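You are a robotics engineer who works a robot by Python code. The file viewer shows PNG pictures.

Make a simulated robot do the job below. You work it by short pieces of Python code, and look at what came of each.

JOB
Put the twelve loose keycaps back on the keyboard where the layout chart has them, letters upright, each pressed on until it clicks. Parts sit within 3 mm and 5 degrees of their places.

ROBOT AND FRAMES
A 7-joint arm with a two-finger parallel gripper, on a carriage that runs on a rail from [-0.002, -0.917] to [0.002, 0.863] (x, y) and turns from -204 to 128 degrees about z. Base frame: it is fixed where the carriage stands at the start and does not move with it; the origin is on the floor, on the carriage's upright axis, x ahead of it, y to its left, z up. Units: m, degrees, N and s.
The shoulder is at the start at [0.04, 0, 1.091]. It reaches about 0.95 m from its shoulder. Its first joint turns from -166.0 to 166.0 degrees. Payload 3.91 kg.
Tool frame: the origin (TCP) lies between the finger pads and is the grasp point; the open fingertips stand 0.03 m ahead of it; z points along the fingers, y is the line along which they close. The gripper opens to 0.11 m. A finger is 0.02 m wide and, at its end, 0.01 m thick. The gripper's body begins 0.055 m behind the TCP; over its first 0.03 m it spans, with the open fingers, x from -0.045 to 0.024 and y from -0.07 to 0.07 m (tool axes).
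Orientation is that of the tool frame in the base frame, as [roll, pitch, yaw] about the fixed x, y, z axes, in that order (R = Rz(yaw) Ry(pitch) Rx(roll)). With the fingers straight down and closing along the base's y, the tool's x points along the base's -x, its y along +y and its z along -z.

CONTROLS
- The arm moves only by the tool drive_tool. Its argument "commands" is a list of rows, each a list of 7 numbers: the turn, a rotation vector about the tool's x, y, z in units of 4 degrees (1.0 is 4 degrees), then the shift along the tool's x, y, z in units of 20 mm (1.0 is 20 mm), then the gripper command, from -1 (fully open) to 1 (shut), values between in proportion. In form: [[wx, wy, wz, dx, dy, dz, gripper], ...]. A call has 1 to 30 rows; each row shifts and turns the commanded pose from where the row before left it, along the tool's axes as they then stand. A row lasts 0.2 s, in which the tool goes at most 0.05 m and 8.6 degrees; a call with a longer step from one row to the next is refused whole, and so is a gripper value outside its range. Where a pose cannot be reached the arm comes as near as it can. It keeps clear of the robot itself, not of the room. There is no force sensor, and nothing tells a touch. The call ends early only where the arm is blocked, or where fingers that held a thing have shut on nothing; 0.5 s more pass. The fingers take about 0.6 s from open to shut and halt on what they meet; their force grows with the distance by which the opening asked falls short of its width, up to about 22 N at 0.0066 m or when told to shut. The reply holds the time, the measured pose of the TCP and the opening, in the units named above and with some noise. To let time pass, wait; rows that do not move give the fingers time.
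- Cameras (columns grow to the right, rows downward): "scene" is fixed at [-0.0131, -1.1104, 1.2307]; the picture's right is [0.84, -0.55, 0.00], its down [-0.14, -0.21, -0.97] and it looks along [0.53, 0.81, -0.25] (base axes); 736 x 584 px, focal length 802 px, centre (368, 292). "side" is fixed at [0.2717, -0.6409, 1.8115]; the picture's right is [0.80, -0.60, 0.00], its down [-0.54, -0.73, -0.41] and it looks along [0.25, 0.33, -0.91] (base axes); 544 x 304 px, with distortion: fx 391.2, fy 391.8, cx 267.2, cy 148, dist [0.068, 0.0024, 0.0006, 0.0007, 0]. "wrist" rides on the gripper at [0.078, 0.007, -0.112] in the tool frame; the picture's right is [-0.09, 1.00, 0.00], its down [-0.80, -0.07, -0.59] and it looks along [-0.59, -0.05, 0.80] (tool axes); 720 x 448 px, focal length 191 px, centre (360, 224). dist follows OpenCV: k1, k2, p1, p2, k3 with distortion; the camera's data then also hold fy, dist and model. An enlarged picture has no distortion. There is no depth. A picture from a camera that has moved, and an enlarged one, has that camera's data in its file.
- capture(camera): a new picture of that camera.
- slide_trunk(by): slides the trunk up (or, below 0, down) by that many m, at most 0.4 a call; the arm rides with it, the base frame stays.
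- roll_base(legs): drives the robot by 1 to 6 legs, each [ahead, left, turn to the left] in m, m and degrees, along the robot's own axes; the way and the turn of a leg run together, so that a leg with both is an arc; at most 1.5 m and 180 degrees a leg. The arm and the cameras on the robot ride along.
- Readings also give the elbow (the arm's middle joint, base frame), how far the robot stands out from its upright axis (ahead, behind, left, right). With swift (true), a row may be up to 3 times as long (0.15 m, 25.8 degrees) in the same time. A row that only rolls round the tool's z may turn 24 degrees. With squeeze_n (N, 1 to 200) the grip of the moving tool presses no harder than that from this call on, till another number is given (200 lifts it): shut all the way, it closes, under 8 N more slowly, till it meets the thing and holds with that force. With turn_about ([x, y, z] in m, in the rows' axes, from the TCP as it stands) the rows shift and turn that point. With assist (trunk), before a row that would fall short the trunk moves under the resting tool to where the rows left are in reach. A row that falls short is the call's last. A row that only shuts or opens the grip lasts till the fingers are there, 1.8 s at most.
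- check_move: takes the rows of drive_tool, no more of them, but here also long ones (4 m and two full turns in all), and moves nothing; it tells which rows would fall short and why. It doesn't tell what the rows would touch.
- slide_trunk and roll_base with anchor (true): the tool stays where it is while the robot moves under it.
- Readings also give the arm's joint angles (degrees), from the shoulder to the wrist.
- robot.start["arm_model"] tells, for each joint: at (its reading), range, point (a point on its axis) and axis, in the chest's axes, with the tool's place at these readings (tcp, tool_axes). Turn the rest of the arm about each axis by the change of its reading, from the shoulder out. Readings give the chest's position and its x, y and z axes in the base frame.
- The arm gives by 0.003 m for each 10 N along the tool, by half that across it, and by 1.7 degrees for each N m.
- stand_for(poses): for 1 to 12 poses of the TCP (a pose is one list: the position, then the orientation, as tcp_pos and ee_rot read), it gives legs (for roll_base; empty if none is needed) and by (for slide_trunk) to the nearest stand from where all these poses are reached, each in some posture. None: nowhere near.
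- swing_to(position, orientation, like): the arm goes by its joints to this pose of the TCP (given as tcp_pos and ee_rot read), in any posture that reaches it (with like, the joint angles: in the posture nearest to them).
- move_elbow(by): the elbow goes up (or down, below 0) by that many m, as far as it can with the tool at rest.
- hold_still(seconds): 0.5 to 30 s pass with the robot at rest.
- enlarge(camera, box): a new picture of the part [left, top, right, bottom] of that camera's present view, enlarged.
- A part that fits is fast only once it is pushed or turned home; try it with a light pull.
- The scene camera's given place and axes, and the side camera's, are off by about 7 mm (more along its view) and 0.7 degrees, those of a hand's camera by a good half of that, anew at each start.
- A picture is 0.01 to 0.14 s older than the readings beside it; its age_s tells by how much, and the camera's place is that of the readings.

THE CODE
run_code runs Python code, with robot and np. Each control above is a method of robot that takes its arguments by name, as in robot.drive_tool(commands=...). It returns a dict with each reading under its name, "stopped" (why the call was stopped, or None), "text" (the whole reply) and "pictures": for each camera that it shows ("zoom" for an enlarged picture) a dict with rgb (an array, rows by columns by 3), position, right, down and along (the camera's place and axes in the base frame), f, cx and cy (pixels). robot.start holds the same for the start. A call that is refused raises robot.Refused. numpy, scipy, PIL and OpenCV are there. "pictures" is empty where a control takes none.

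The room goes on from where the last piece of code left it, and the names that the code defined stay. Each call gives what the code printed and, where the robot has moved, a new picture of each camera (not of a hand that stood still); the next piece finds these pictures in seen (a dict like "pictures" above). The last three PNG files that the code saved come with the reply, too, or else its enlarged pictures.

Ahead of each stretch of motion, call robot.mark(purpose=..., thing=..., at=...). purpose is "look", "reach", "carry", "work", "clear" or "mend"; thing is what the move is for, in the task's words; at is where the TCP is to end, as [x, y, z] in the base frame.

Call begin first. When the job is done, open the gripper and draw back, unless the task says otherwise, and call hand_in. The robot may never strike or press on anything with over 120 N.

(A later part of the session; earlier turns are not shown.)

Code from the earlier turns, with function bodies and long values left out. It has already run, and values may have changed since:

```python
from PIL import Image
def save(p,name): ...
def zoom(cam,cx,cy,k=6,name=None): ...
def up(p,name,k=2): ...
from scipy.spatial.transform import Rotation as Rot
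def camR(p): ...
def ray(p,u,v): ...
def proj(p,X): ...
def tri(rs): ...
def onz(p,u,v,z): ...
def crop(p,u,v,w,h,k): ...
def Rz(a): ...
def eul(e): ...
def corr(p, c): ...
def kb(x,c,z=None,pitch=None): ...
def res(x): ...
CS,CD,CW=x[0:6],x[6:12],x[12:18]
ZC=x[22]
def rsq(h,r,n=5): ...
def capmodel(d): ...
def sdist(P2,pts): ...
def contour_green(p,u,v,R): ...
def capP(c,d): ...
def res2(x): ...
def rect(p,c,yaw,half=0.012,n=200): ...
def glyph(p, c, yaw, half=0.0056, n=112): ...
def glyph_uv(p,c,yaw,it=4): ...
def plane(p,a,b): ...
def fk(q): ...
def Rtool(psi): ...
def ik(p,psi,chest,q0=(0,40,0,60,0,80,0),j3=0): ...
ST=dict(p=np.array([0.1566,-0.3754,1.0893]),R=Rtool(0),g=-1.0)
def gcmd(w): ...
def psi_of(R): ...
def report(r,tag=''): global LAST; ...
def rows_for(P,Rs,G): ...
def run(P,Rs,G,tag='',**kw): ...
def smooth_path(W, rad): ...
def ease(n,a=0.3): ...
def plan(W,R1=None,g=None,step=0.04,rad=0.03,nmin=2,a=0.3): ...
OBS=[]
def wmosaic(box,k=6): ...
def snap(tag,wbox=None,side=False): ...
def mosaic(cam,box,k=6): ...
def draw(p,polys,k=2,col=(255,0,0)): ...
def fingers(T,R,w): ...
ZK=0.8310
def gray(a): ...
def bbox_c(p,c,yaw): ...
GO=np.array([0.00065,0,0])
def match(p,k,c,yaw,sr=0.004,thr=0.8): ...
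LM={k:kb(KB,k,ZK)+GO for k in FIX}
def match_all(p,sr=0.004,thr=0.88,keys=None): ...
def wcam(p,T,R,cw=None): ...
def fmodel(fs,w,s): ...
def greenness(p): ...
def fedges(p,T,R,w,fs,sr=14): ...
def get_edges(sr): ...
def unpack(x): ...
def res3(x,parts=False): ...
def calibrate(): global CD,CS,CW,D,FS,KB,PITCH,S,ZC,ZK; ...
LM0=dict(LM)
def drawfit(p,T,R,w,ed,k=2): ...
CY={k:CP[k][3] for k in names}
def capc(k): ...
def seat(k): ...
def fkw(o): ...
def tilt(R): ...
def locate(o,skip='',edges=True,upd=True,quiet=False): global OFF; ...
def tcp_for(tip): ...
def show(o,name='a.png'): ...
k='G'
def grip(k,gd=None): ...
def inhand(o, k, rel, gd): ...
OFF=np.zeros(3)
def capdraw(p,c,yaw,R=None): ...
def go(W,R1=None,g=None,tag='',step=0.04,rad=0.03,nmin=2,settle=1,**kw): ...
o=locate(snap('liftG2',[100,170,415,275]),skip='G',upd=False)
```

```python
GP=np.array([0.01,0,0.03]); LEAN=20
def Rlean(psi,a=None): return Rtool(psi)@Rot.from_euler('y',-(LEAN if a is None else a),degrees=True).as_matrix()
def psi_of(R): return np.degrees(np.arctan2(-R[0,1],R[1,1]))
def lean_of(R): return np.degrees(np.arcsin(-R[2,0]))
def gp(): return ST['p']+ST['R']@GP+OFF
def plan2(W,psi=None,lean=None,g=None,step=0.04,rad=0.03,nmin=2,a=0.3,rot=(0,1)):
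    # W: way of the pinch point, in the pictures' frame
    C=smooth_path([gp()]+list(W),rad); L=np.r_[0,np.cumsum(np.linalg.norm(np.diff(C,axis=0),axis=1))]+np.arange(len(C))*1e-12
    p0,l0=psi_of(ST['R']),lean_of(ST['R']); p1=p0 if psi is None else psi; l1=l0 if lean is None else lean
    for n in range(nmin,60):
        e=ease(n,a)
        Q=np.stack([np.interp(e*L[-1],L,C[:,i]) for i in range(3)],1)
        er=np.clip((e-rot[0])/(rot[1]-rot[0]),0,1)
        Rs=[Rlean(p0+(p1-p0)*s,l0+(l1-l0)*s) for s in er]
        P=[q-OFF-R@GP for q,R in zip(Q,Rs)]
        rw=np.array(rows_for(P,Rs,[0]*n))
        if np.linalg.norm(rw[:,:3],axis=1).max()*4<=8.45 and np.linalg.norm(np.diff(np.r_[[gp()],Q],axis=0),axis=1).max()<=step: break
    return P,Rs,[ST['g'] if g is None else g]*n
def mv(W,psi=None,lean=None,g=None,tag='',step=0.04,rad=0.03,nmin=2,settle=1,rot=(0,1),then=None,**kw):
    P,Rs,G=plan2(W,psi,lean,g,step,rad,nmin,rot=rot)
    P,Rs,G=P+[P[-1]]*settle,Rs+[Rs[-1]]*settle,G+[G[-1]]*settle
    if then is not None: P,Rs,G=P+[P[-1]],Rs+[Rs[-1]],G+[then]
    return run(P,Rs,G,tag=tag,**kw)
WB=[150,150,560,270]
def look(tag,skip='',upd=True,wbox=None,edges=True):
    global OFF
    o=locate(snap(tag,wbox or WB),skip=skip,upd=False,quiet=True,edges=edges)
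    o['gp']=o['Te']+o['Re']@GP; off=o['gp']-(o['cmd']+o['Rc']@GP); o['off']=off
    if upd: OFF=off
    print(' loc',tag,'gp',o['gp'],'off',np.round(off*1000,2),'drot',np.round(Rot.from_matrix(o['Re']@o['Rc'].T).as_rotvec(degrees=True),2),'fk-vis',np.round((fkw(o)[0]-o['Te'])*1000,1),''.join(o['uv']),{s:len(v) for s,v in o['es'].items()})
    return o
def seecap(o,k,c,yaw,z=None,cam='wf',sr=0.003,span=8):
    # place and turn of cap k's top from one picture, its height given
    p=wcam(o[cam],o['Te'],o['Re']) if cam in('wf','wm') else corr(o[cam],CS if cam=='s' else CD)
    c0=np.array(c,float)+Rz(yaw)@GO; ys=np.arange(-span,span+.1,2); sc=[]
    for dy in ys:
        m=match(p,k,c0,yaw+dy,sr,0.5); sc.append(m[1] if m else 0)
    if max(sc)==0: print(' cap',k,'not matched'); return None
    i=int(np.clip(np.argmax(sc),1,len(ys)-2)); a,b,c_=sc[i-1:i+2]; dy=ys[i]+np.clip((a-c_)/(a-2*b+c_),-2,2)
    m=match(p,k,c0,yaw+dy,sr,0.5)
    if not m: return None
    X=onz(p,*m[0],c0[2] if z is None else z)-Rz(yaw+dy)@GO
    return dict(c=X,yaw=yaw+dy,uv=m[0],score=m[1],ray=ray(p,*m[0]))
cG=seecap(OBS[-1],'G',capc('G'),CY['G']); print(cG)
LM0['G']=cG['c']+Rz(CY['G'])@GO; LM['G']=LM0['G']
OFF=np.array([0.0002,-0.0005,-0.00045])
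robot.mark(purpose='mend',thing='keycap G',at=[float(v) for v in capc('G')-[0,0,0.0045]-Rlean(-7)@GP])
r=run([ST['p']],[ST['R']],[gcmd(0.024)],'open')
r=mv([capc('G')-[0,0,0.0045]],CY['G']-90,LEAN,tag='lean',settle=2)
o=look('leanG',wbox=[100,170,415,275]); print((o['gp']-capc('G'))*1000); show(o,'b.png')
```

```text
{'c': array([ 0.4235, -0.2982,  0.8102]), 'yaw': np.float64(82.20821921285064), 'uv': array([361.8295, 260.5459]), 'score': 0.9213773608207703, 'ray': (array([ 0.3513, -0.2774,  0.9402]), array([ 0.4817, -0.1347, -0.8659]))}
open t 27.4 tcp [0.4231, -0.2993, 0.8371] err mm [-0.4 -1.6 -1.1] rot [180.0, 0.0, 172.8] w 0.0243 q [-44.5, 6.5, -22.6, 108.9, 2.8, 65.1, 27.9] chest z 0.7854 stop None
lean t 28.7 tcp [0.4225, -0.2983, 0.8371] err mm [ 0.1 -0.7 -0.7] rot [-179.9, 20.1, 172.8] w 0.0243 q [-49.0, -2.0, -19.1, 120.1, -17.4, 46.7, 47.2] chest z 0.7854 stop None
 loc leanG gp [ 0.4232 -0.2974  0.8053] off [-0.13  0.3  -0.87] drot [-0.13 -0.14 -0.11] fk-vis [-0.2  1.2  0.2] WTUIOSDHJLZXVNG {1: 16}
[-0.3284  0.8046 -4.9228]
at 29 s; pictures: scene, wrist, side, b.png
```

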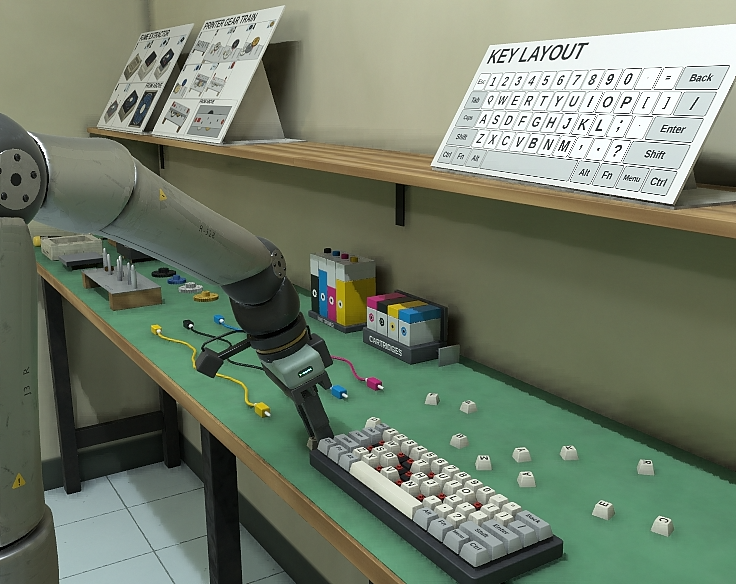

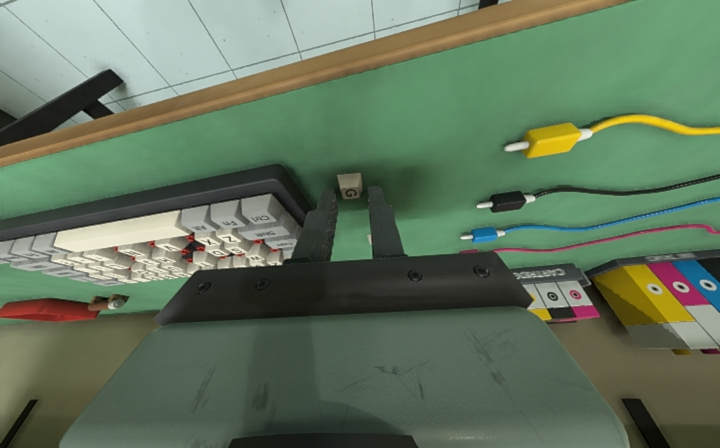

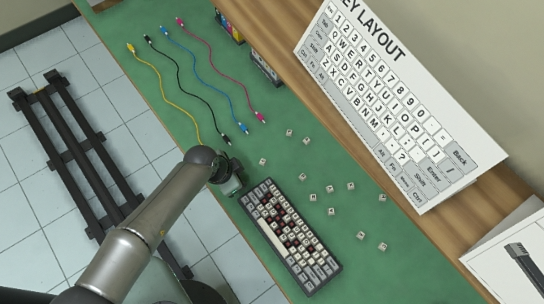

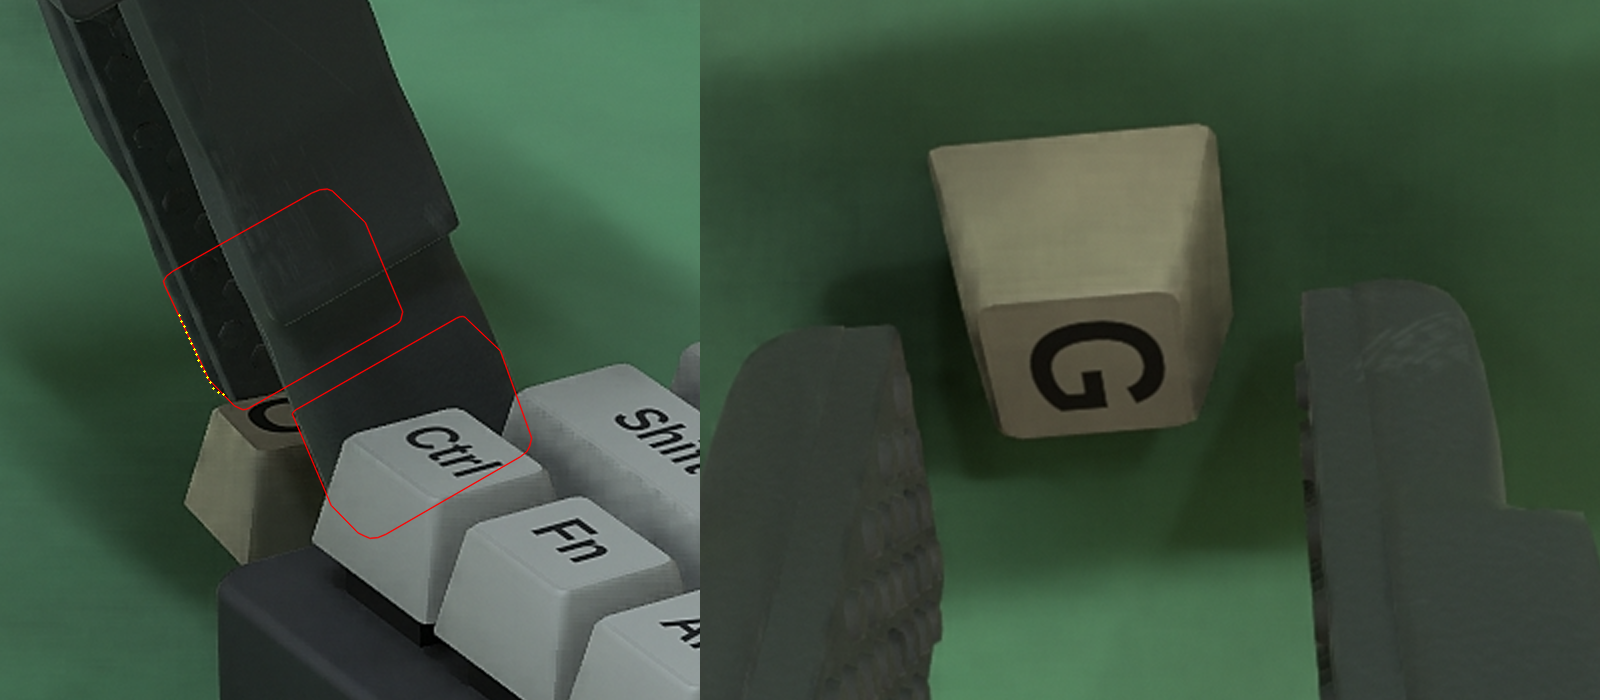

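```python
r=mv([gp()+[0.0002,-0.0006,0]],nmin=1,settle=0,then=1.0,tag='close',squeeze_n=3)
o=look('gripG3',skip='G',wbox=[100,170,415,275],upd=False); print((o['gp']-capc('G'))*1000); print(seecap(o,'G',capc('G'),CY['G'])); show(o,'b.png')
robot.mark(purpose='carry',thing='keycap G',at=[float(v) for v in seat('G')+[0,0,0.032]])
r=mv([gp()+[0,0,0.004]],nmin=1,settle=2,tag='lift')
o=look('liftG3',skip='G',wbox=[100,170,415,275],upd=False); print((o['gp']-capc('G'))*1000); print(seecap(o,'G',capc('G')+[0,0,0.002],CY['G'],sr=0.004)); show(o)
```

```text
close t 30.4 tcp [0.423, -0.2994, 0.8378] err mm [ 0.4 -1.2  0. ] rot [-179.9, 20.1, 172.8] w 0.0149 q [-48.9, -2.1, -19.2, 120.2, -17.3, 46.6, 46.9] chest z 0.7854 stop None
 loc gripG3 gp [ 0.4235 -0.299   0.8054] off [ 0.02 -0.62 -0.76] drot [-0.1  -0.14 -0.14] fk-vis [-0.4  1.4  0.1] WTUIOSDHJLZXVN {-1: 5, 1: 11}
[ 0.0236 -0.7162 -4.8133]
{'c': array([ 0.4235, -0.299 ,  0.8102]), 'yaw': np.float64(82.51415454761239), 'uv': array([353.8465, 209.4328]), 'score': 0.9684274792671204, 'ray': (array([ 0.3194, -0.274 ,  0.9083]), array([ 0.7177, -0.168 , -0.6758]))}
lift t 31.1 tcp [0.4237, -0.2988, 0.8421] err mm [ 1.1 -0.6  0.3] rot [-179.9, 20.0, 172.8] w 0.0147 q [-48.9, -2.2, -19.1, 119.6, -17.2, 47.4, 46.8] chest z 0.7854 stop None
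 loc liftG3 gp [ 0.4239 -0.2984  0.81  ] off [ 0.44 -0.01 -0.15] drot [-0.1  -0.16 -0.14] fk-vis [-0.4  1.5 -0.5] 234589WTUIO[SDHJLZXVN {-1: 13, 1: 12}
[ 0.4379 -0.1073 -0.2003]
{'c': array([ 0.4267, -0.299 ,  0.8122]), 'yaw': np.float64(83.11041909066786), 'uv': array([353.7098, 209.2224]), 'score': 0.9635788202285767, 'ray': (array([ 0.3198, -0.2734,  0.9128]), array([ 0.7178, -0.1681, -0.6756]))}
at 31 s; pictures: scene, wrist, side, b.png, a.png
```

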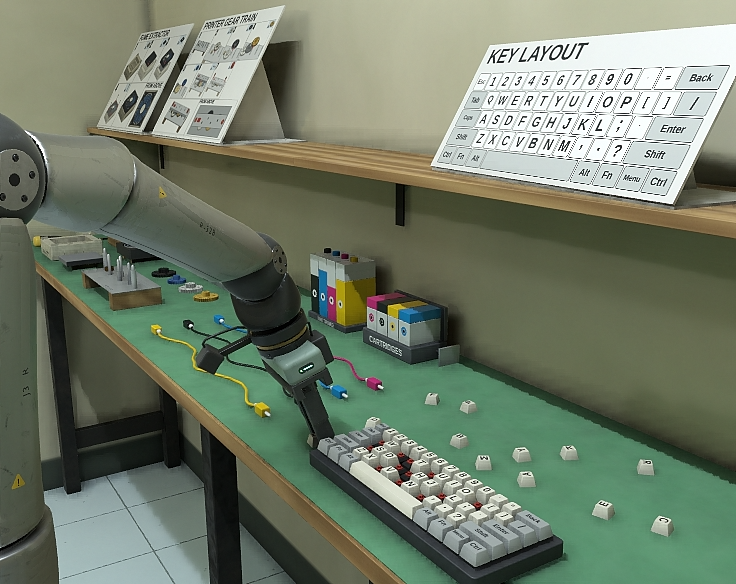

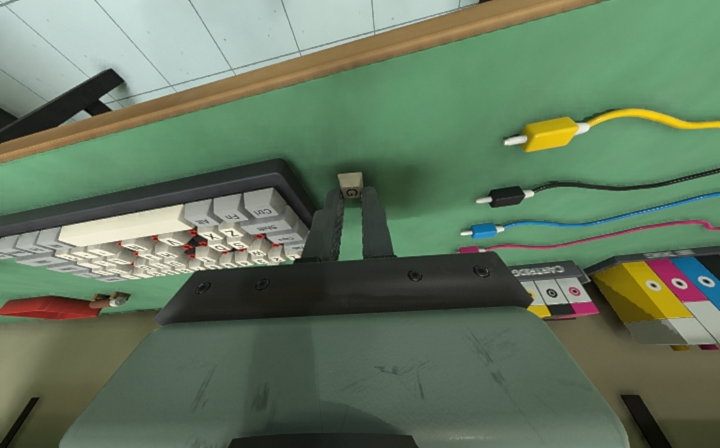

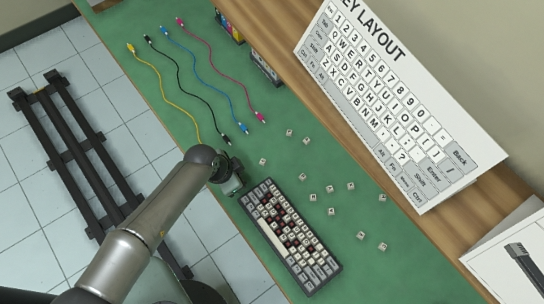

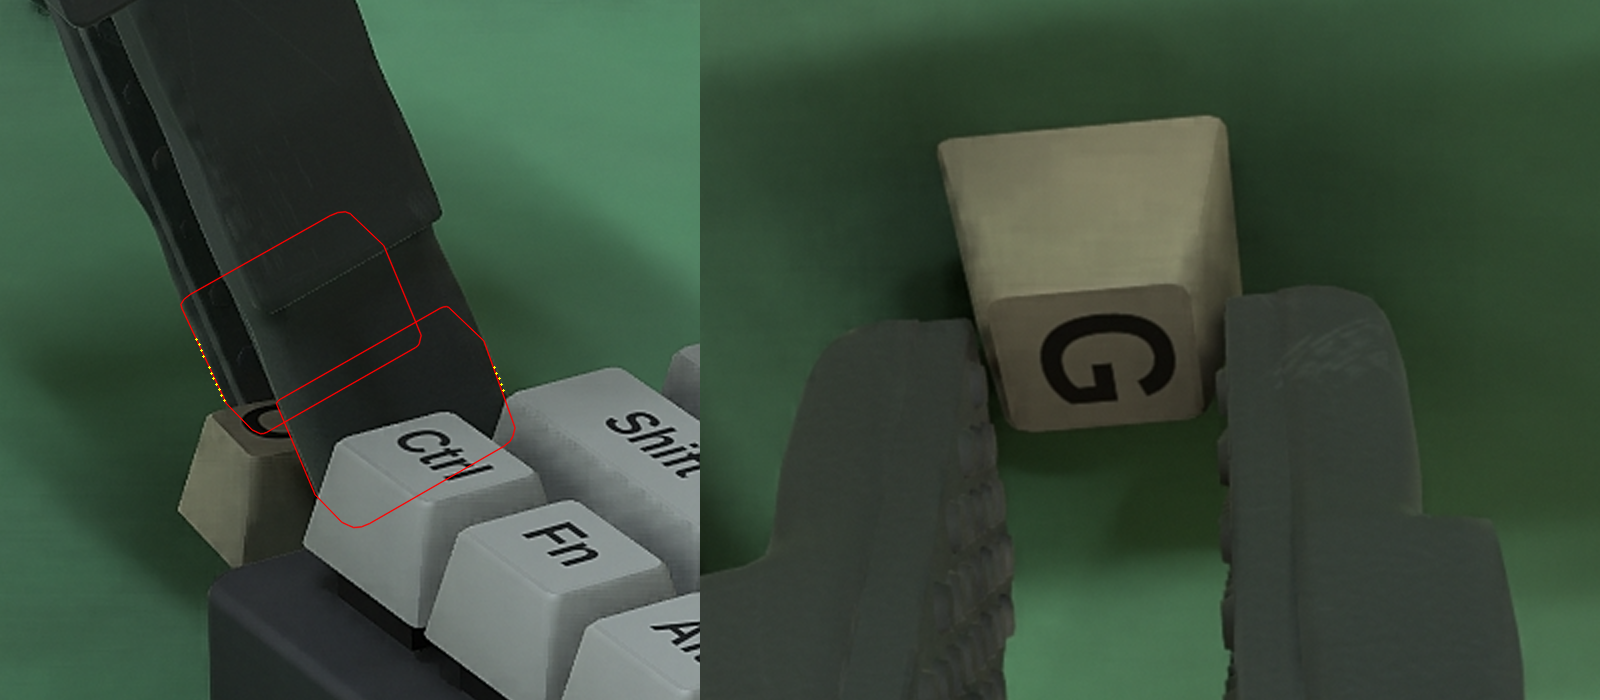

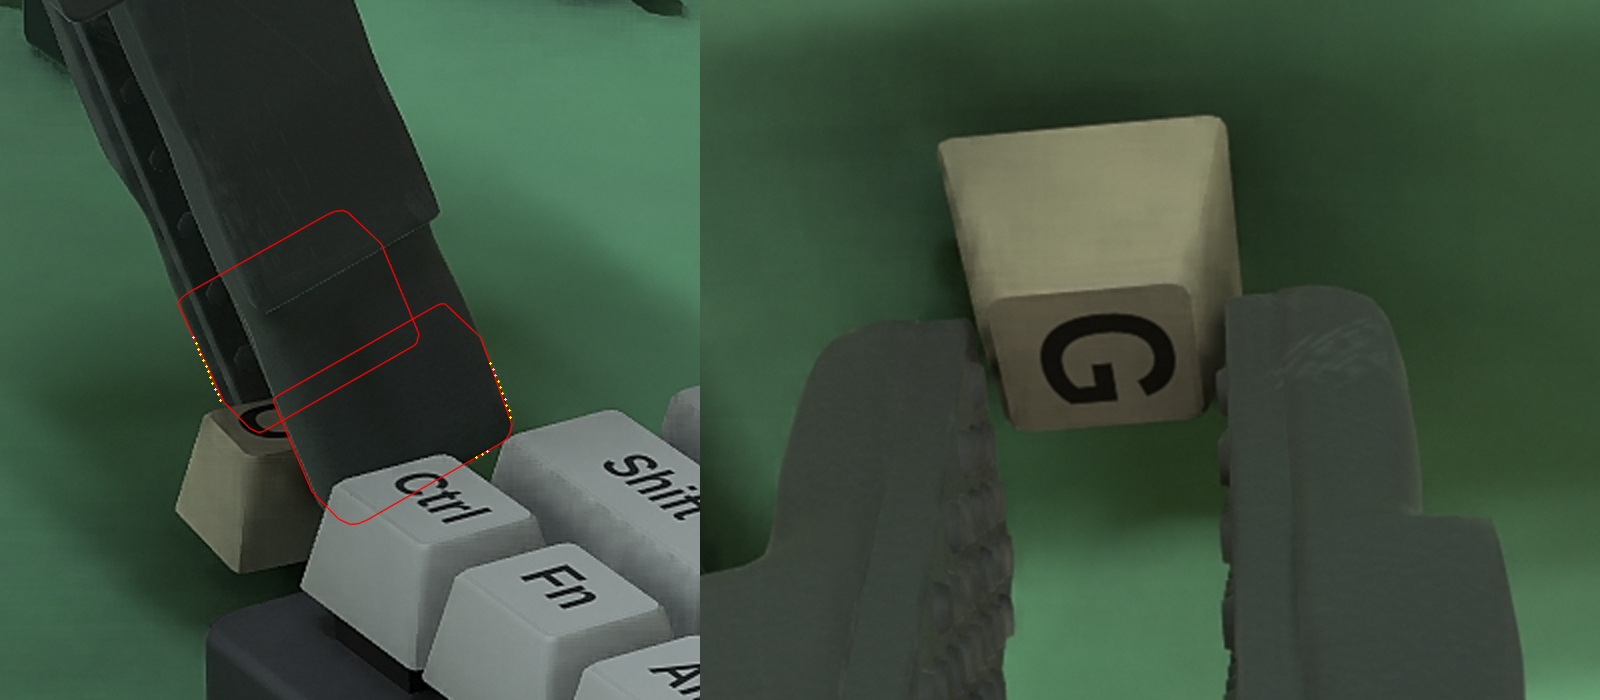

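```python
og=OBS[-2]; cg=seecap(og,'G',capc('G'),CY['G'])
HOLD=dict(k='G',p=og['Re'].T@(cg['c']-og['Te']),rel=90.0,uv=cg['uv'])
LM.pop('G')
s_=seat('G'); g0=gp()
robot.mark(purpose='carry',thing='keycap G',at=[float(v) for v in s_+[0,0,0.0006]-Rlean(-90)@GP])
r=mv([np.r_[g0[:2],0.862],np.r_[s_[:2],0.858],s_+[0,0,0.008]],psi=-90,tag='carryG',step=0.025,rad=0.02,settle=2,rot=(0.05,0.97))
o=look('hoverSeatG')
def held(o):
    k=HOLD['k']; c=o['Te']+o['Re']@HOLD['p']; y=psi_of(o['Re'])+HOLD['rel']
    m=seecap(o,k,c,y)
    if m is None: return None
    print(' held',k,'drift px',np.round(m['uv']-HOLD['uv'],1),'pred-seat',np.round((c-seat(k))*1000,2),'seen-seat',np.round((m['c']-seat(k))*1000,2),'yaw',round(m['yaw'],1),'score',round(m['score'],2))
    m['pred']=c; return m
def show2(o,c,yaw,name='a.png'):
    a=draw(corr(o['s'],CS),capdraw(None,c,yaw),2)[284:934,386:1086]
    b=draw(wcam(o['wf'],o['Te'],o['Re']),capdraw(None,c,yaw),2)[30:680,250:1150]
    Image.fromarray(np.hstack([a,b])).save(name)
m=held(o); show2(o,m['pred'],m['yaw'])
```

```text
carryG t 34.8 tcp [0.4478, -0.4649, 0.8732] err mm [ 1.2 -1.6  0. ] rot [-180.0, 20.0, 89.9] w 0.0147 q [-34.5, 4.7, -26.1, 107.1, -18.5, 72.6, 104.6] chest z 0.7854 stop None
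 loc hoverSeatG gp [ 0.4471 -0.4653  0.8413] off [ 0.55 -1.14 -0.24] drot [-0.    0.12 -0.09] fk-vis [-0.1  1.   0. ] 56789JV?AEC {1: 7}
 held G drift px [-0.8 -0.5] pred-seat [ 0.66 -1.43 13.45] seen-seat [ 0.58 -1.35 13.45] yaw 2.5 score 0.85
at 35 s; pictures: scene, wrist, side, a.png
```

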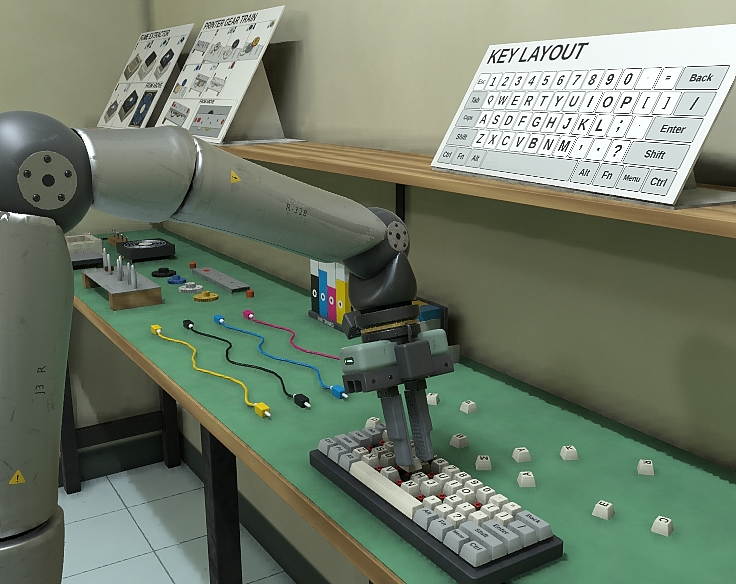

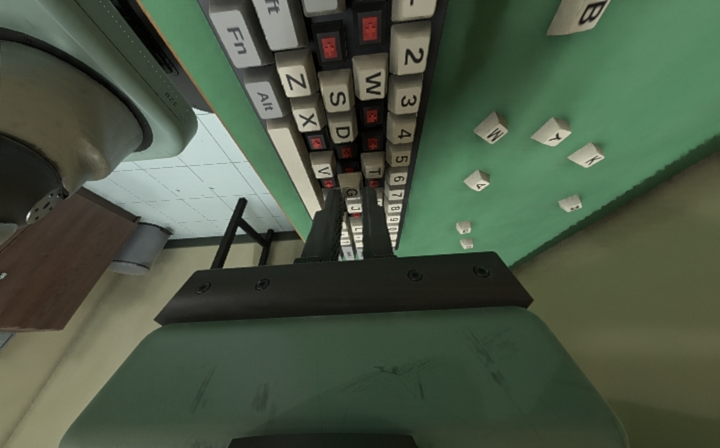

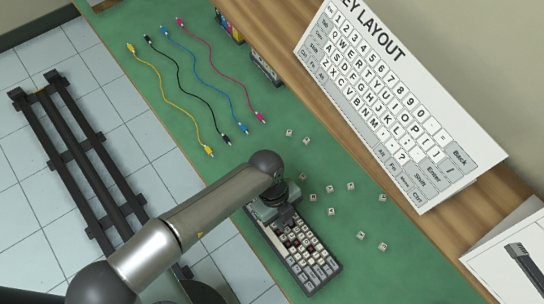

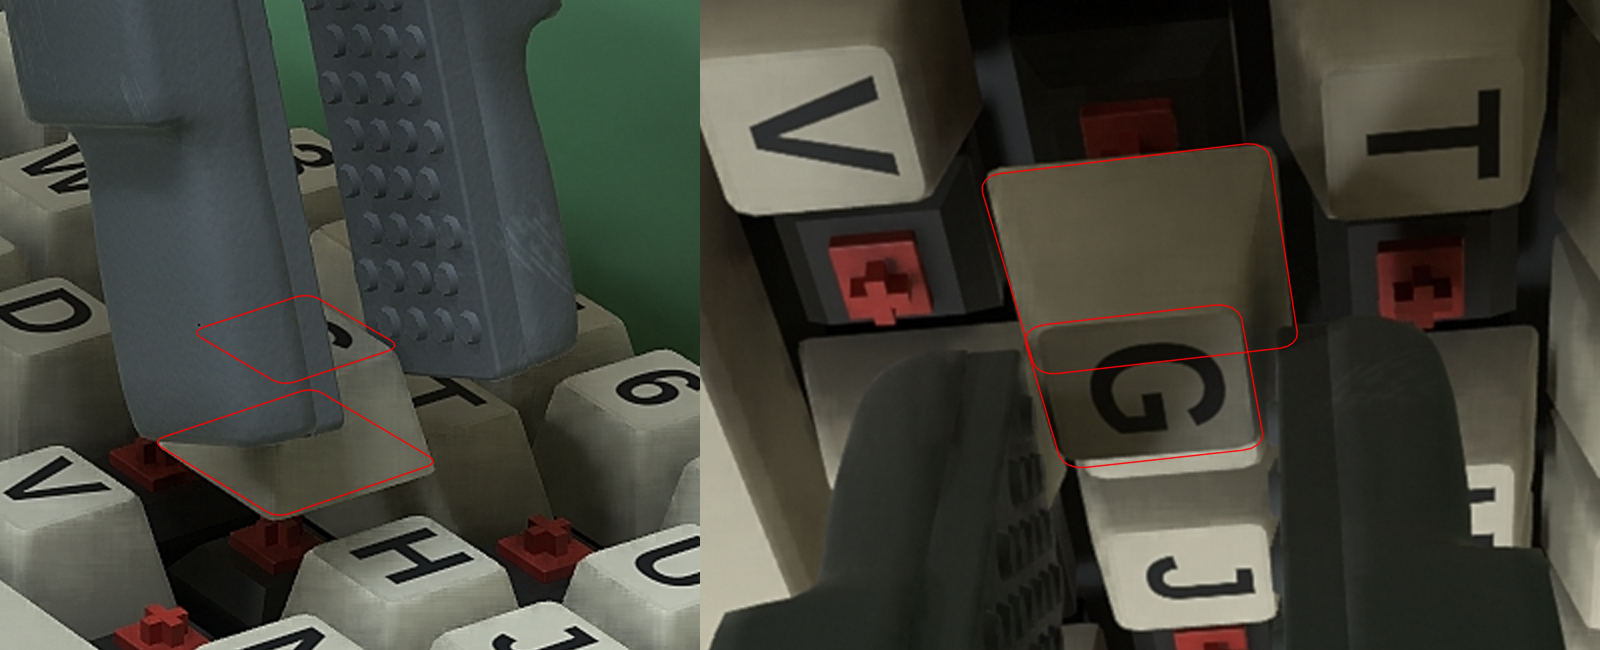

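```python
WB=[230,70,480,270]
def lower(o,clear=0.0007):
    k=HOLD['k']; c=o['Te']+o['Re']@HOLD['p']; d=seat(k)-c
    return mv([np.r_[o['gp'][:2]+d[:2],ZK+clear]],tag='lower'+k,step=0.005,nmin=2,settle=1)
r=lower(o)
o=look('lowG'); m=held(o); show2(o,m['pred'],0)
```

```text
lowerG t 35.7 tcp [0.4461, -0.4629, 0.8653] err mm [ 0.2 -1.   0.1] rot [180.0, 19.8, 90.0] w 0.0147 q [-34.6, 5.0, -25.9, 108.1, -18.5, 71.4, 105.2] chest z 0.7854 stop None
 loc lowG gp [ 0.4464 -0.4633  0.8331] off [ 0.44 -0.58 -0.54] drot [-0.    0.1  -0.01] fk-vis [0.2 1.4 0.2] 3456789WTSDHJZXV?E {}
 held G drift px [-0.8 -0.6] pred-seat [-0.11  0.55  5.21] seen-seat [-0.19  0.64  5.21] yaw 2.4 score 0.85
at 36 s; pictures: scene, wrist, side, a.png
```

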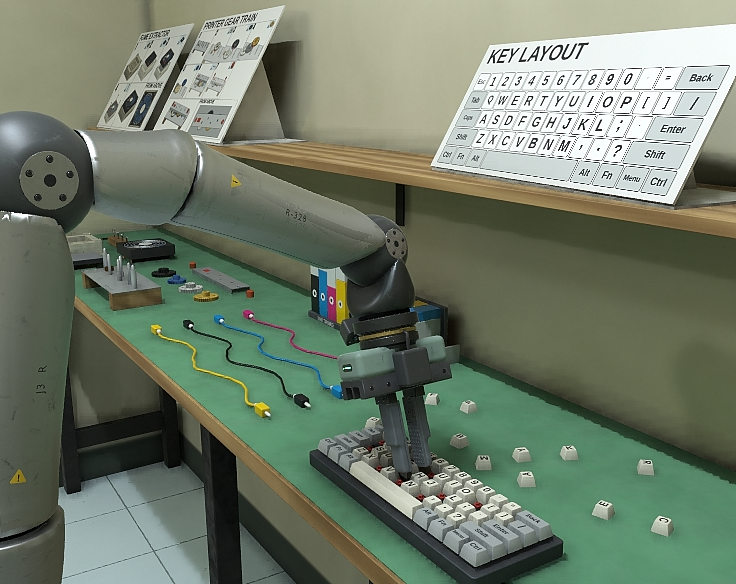

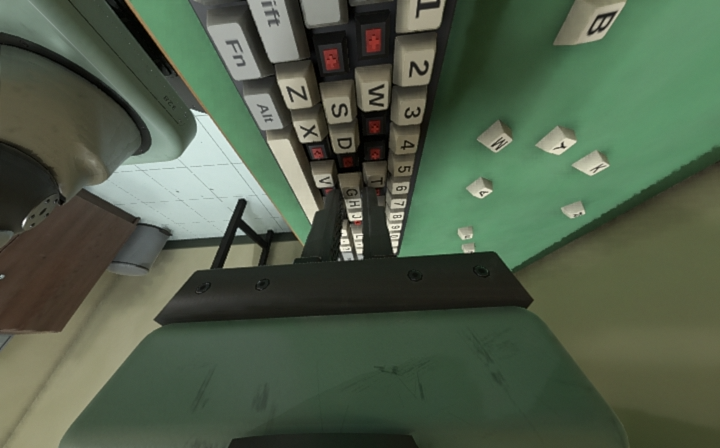

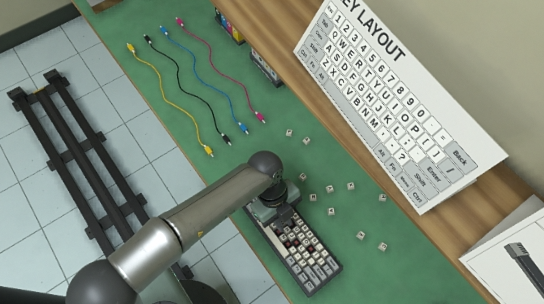

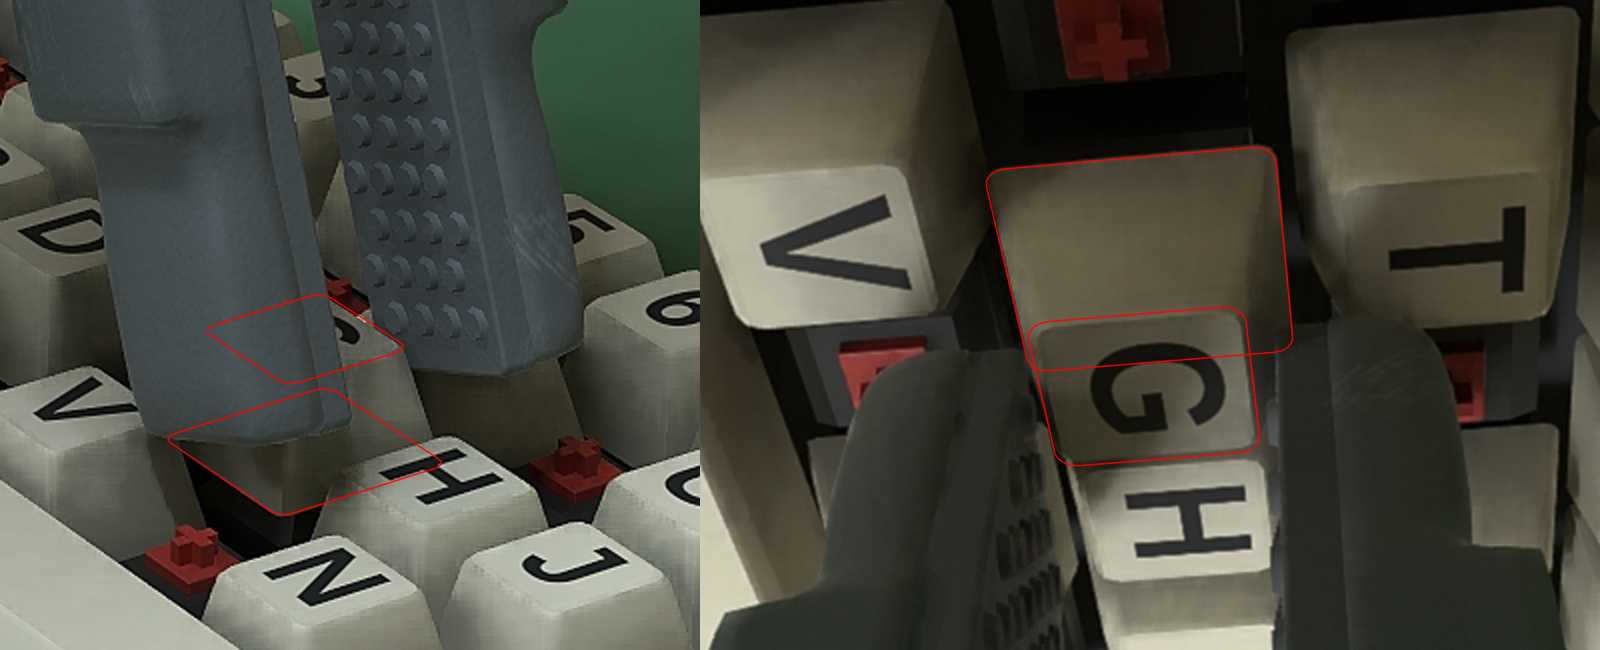

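```python
def release(k,h=0.007,w=0.020):
    robot.mark(purpose='clear',thing='keycap '+k,at=[float(v) for v in seat(k)+[0,0,h]-ST['R']@GP])
    P,Rs,G=plan2([seat(k)+[0,0,h]],g=gcmd(w),step=0.008,nmin=1)
    return run([ST['p']]+P+[P[-1]],[ST['R']]+Rs+[Rs[-1]],[G[0]]+G+[G[-1]],'release'+k)
r=release('G')
o=look('relG')
for cam in('wf','s','d'):
    m=seecap(o,'G',seat('G')+[0,0,0.002],0,cam=cam,sr=0.004); print(cam,m and ((m['c']-seat('G'))*1000,m['yaw'],m['score']))
show2(o,seat('G'),0); up(o['d'],'b.png')
```

```text
releaseG t 37.0 tcp [0.4465, -0.4634, 0.8723] err mm [ 0.5 -1.   0.5] rot [180.0, 19.8, 90.0] w 0.0197 q [-34.6, 4.7, -25.9, 107.3, -18.5, 72.5, 104.8] chest z 0.7854 stop None
 loc relG gp [ 0.4467 -0.4641  0.8401] off [ 0.69 -0.79 -0.12] drot [-0.    0.12 -0.06] fk-vis [-0.3  1.8 -0. ] 345678WSDHJL;ZXV?EC {1: 8}
wf (array([-0.1193,  1.1562,  2.    ]), np.float64(1.5487217427044802), 0.8979657888412476)
s (array([-1.088 , -0.9411,  2.    ]), np.float64(-0.058617803924507564), 0.7713834643363953)
d (array([-0.2887,  0.3255,  2.    ]), np.float64(0.2853154148257241), 0.8195891976356506)
at 37 s; pictures: scene, wrist, side, a.png, b.png
```

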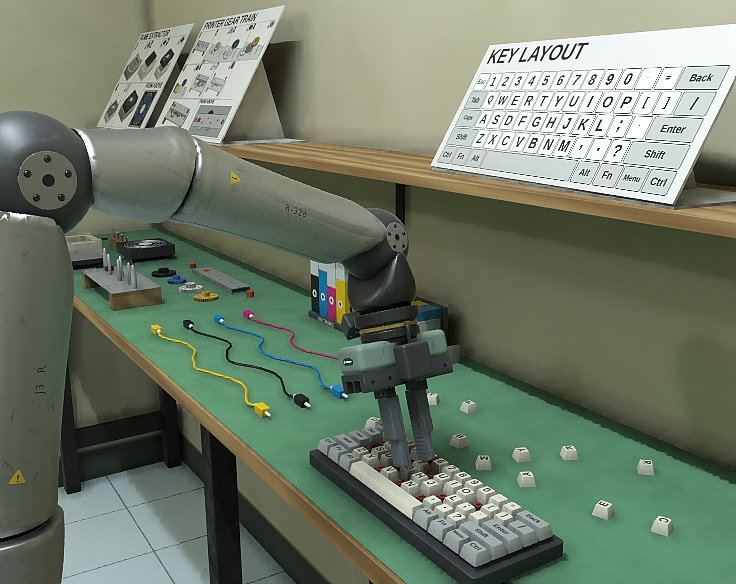

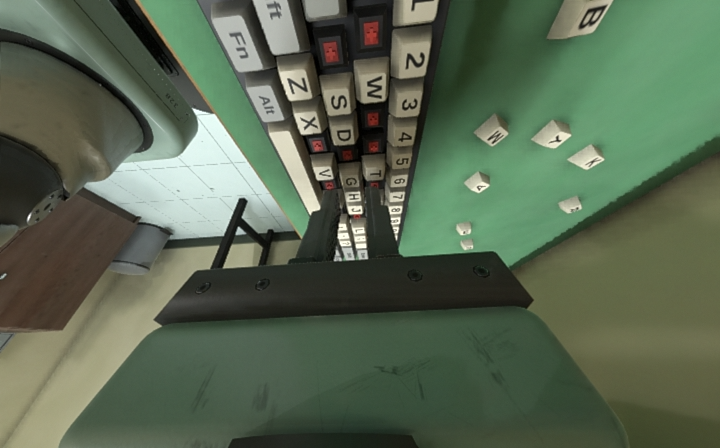

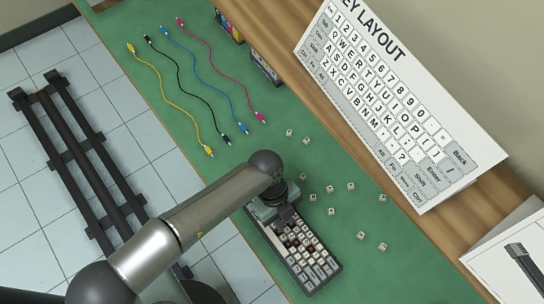

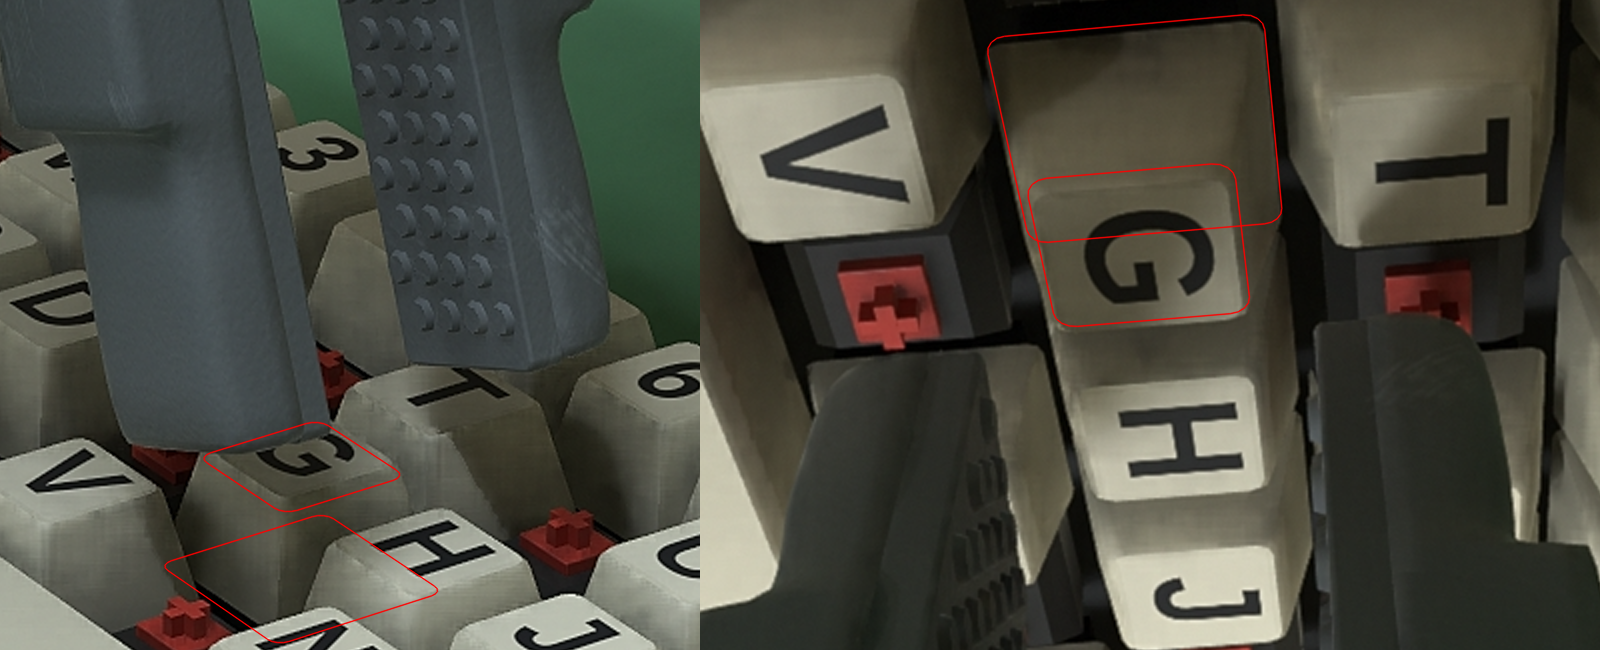

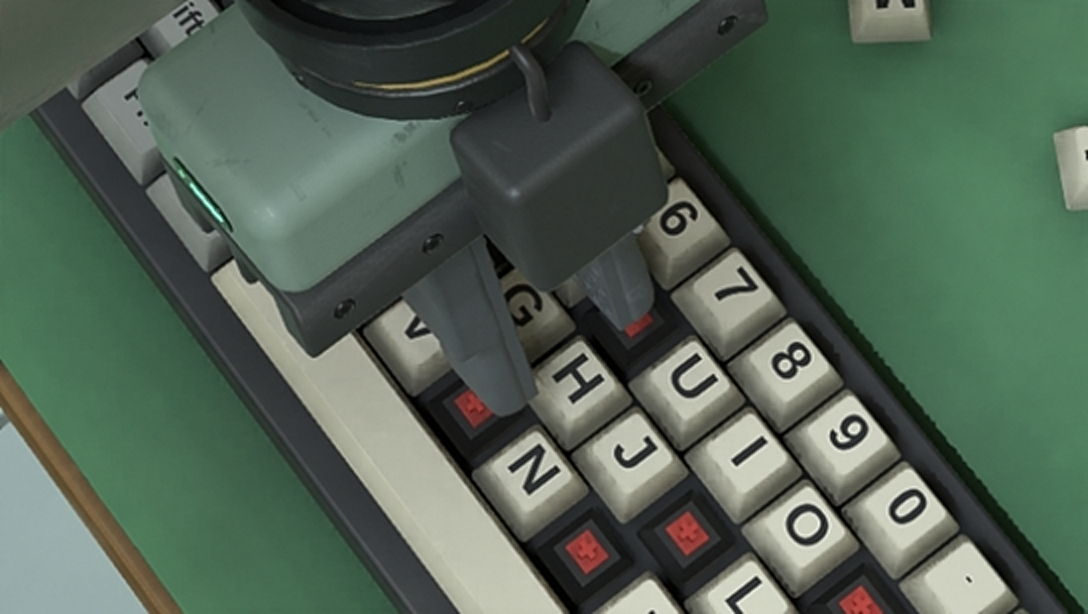

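```python
def capstate(o,k,z0=0.001,cams=('wf','s','d'),thr=0.7):
    ms={c:seecap(o,k,seat(k)+[0,0,z0],0,cam=c,sr=0.004) for c in cams}; ms={c:m for c,m in ms.items() if m and m['score']>thr}
    if len(ms)<2:
        print(' cap',k,'one view',{c:(np.round((m['c']-seat(k))*1000,2),round(m['yaw'],1)) for c,m in ms.items()}); return None
    X,e=tri([m['ray'] for m in ms.values()]); d=X-GO-seat(k)
    print(' cap',k,'from seat mm',np.round(d*1000,2),'miss',np.round(np.array(e)*1000,2),{c:(round(float(m['yaw']),1),round(m['score'],2)) for c,m in ms.items()}); return d
capstate(o,'G')
def press(k,depth):
    robot.mark(purpose='work',thing='keycap '+k,at=[float(v) for v in seat(k)-ST['R']@GP])
    P,Rs,G=plan2([seat(k)-[0,0,depth]],g=1.0,step=0.004,nmin=2)
    pre=1 if ST['g']<1 else 0
    return run([ST['p']]*pre+P+[P[-1]]*2,[ST['R']]*pre+Rs+[Rs[-1]]*2,[1.0]*(len(P)+2+pre),'press'+k,squeeze_n=10)
r=press('G',0.0035)
o=look('pressG',upd=False); print((o['gp']-seat('G'))*1000); show2(o,seat('G'),0)
```

```text
cap G from seat mm [-0.16  0.43  1.2 ] miss [0.05 0.05 0.05] {'wf': (1.6, 0.9), 's': (-0.0, 0.77), 'd': (0.3, 0.82)}
pressG t 39.4 tcp [0.4454, -0.4639, 0.8644] err mm [-0.4 -1.7  3.5] rot [179.9, 20.1, 90.0] w 0.0001 q [-34.5, 5.1, -25.8, 108.1, -18.6, 71.2, 105.2] chest z 0.7855 stop None
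 loc pressG gp [ 0.4467 -0.4636  0.8327] off [ 0.99 -0.56  3.4 ] drot [-0.05  0.02 -0.05] fk-vis [0.4 1.7 0.1] 34567890=WTSDZXVE {}
[0.3011 0.2263 0.0242]
at 39 s; pictures: scene, wrist, side, a.png
```

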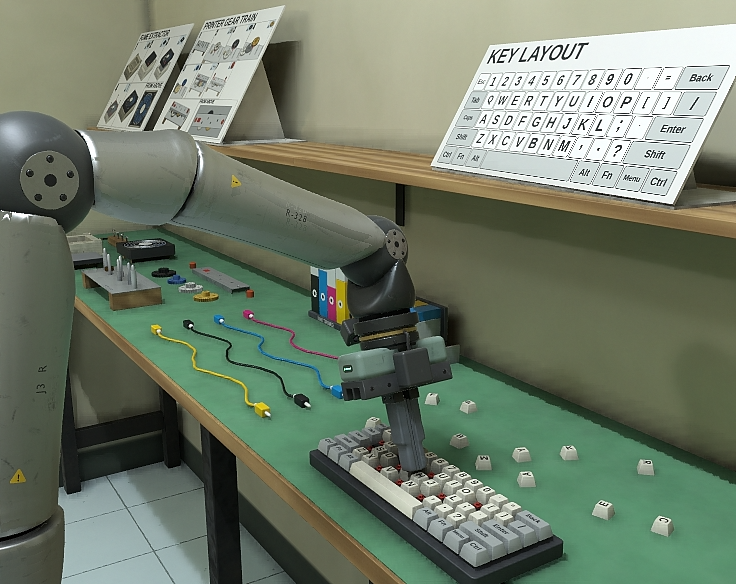

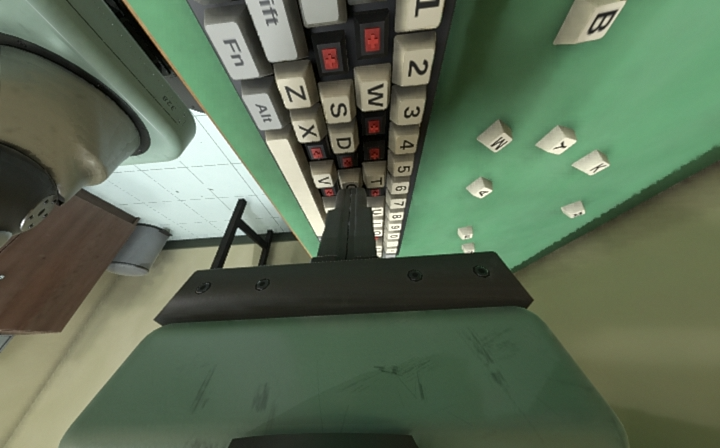

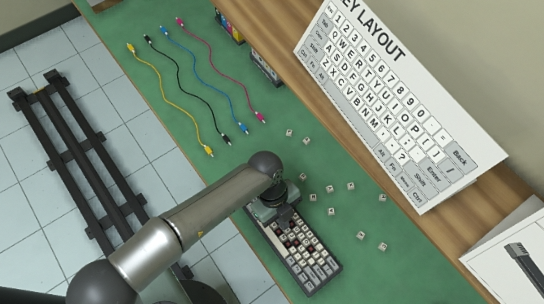

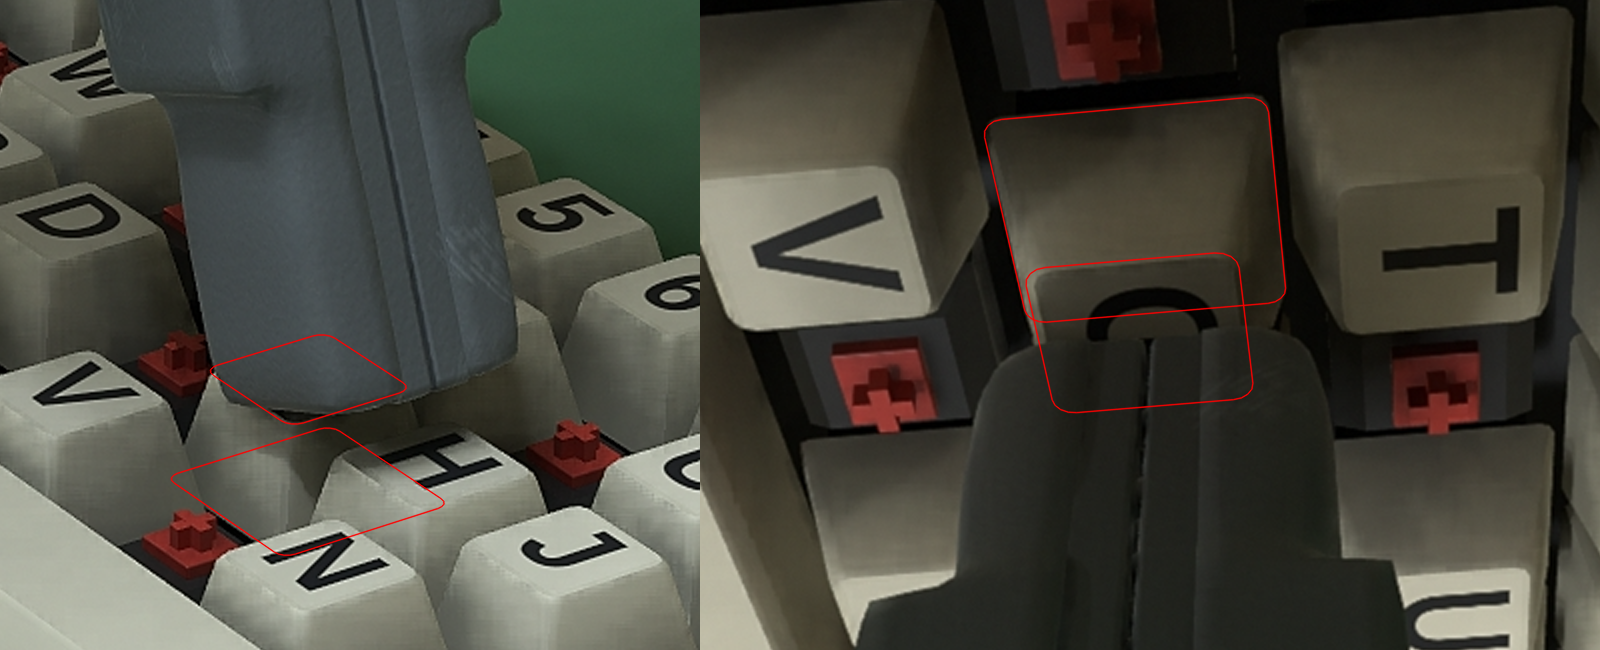

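```python
def rise(k,h=0.016):
    robot.mark(purpose='clear',thing='keycap '+k,at=[float(v) for v in seat(k)+[0,0,h]-ST['R']@GP])
    P,Rs,G=plan2([seat(k)+[0,0,h]],step=0.012,nmin=2)
    return run(P+[P[-1]],Rs+[Rs[-1]],G+[G[-1]],'rise'+k)
r=rise('G')
o=look('riseG'); capstate(o,'G',0); show2(o,seat('G'),0)
```

```text
riseG t 40.2 tcp [0.4461, -0.4637, 0.8793] err mm [ 0.3 -1.5 -1.1] rot [180.0, 19.9, 90.0] w 0.0001 q [-34.4, 4.3, -25.6, 106.4, -18.6, 73.7, 104.6] chest z 0.7854 stop None
 loc riseG gp [ 0.4464 -0.4633  0.8483] off [ 0.66 -0.26 -0.53] drot [ 0.03  0.05 -0.01] fk-vis [-0.1  0.9 -0.1] 34567890=WTUSDXVEC {1: 6}
 cap G not matched
 cap G from seat mm [ 0.08  0.17 -0.02] miss [0.02 0.02] {'wf': (-1.9, 0.85), 's': (-1.1, 0.89)}
at 40 s; pictures: scene, wrist, side, a.png
```

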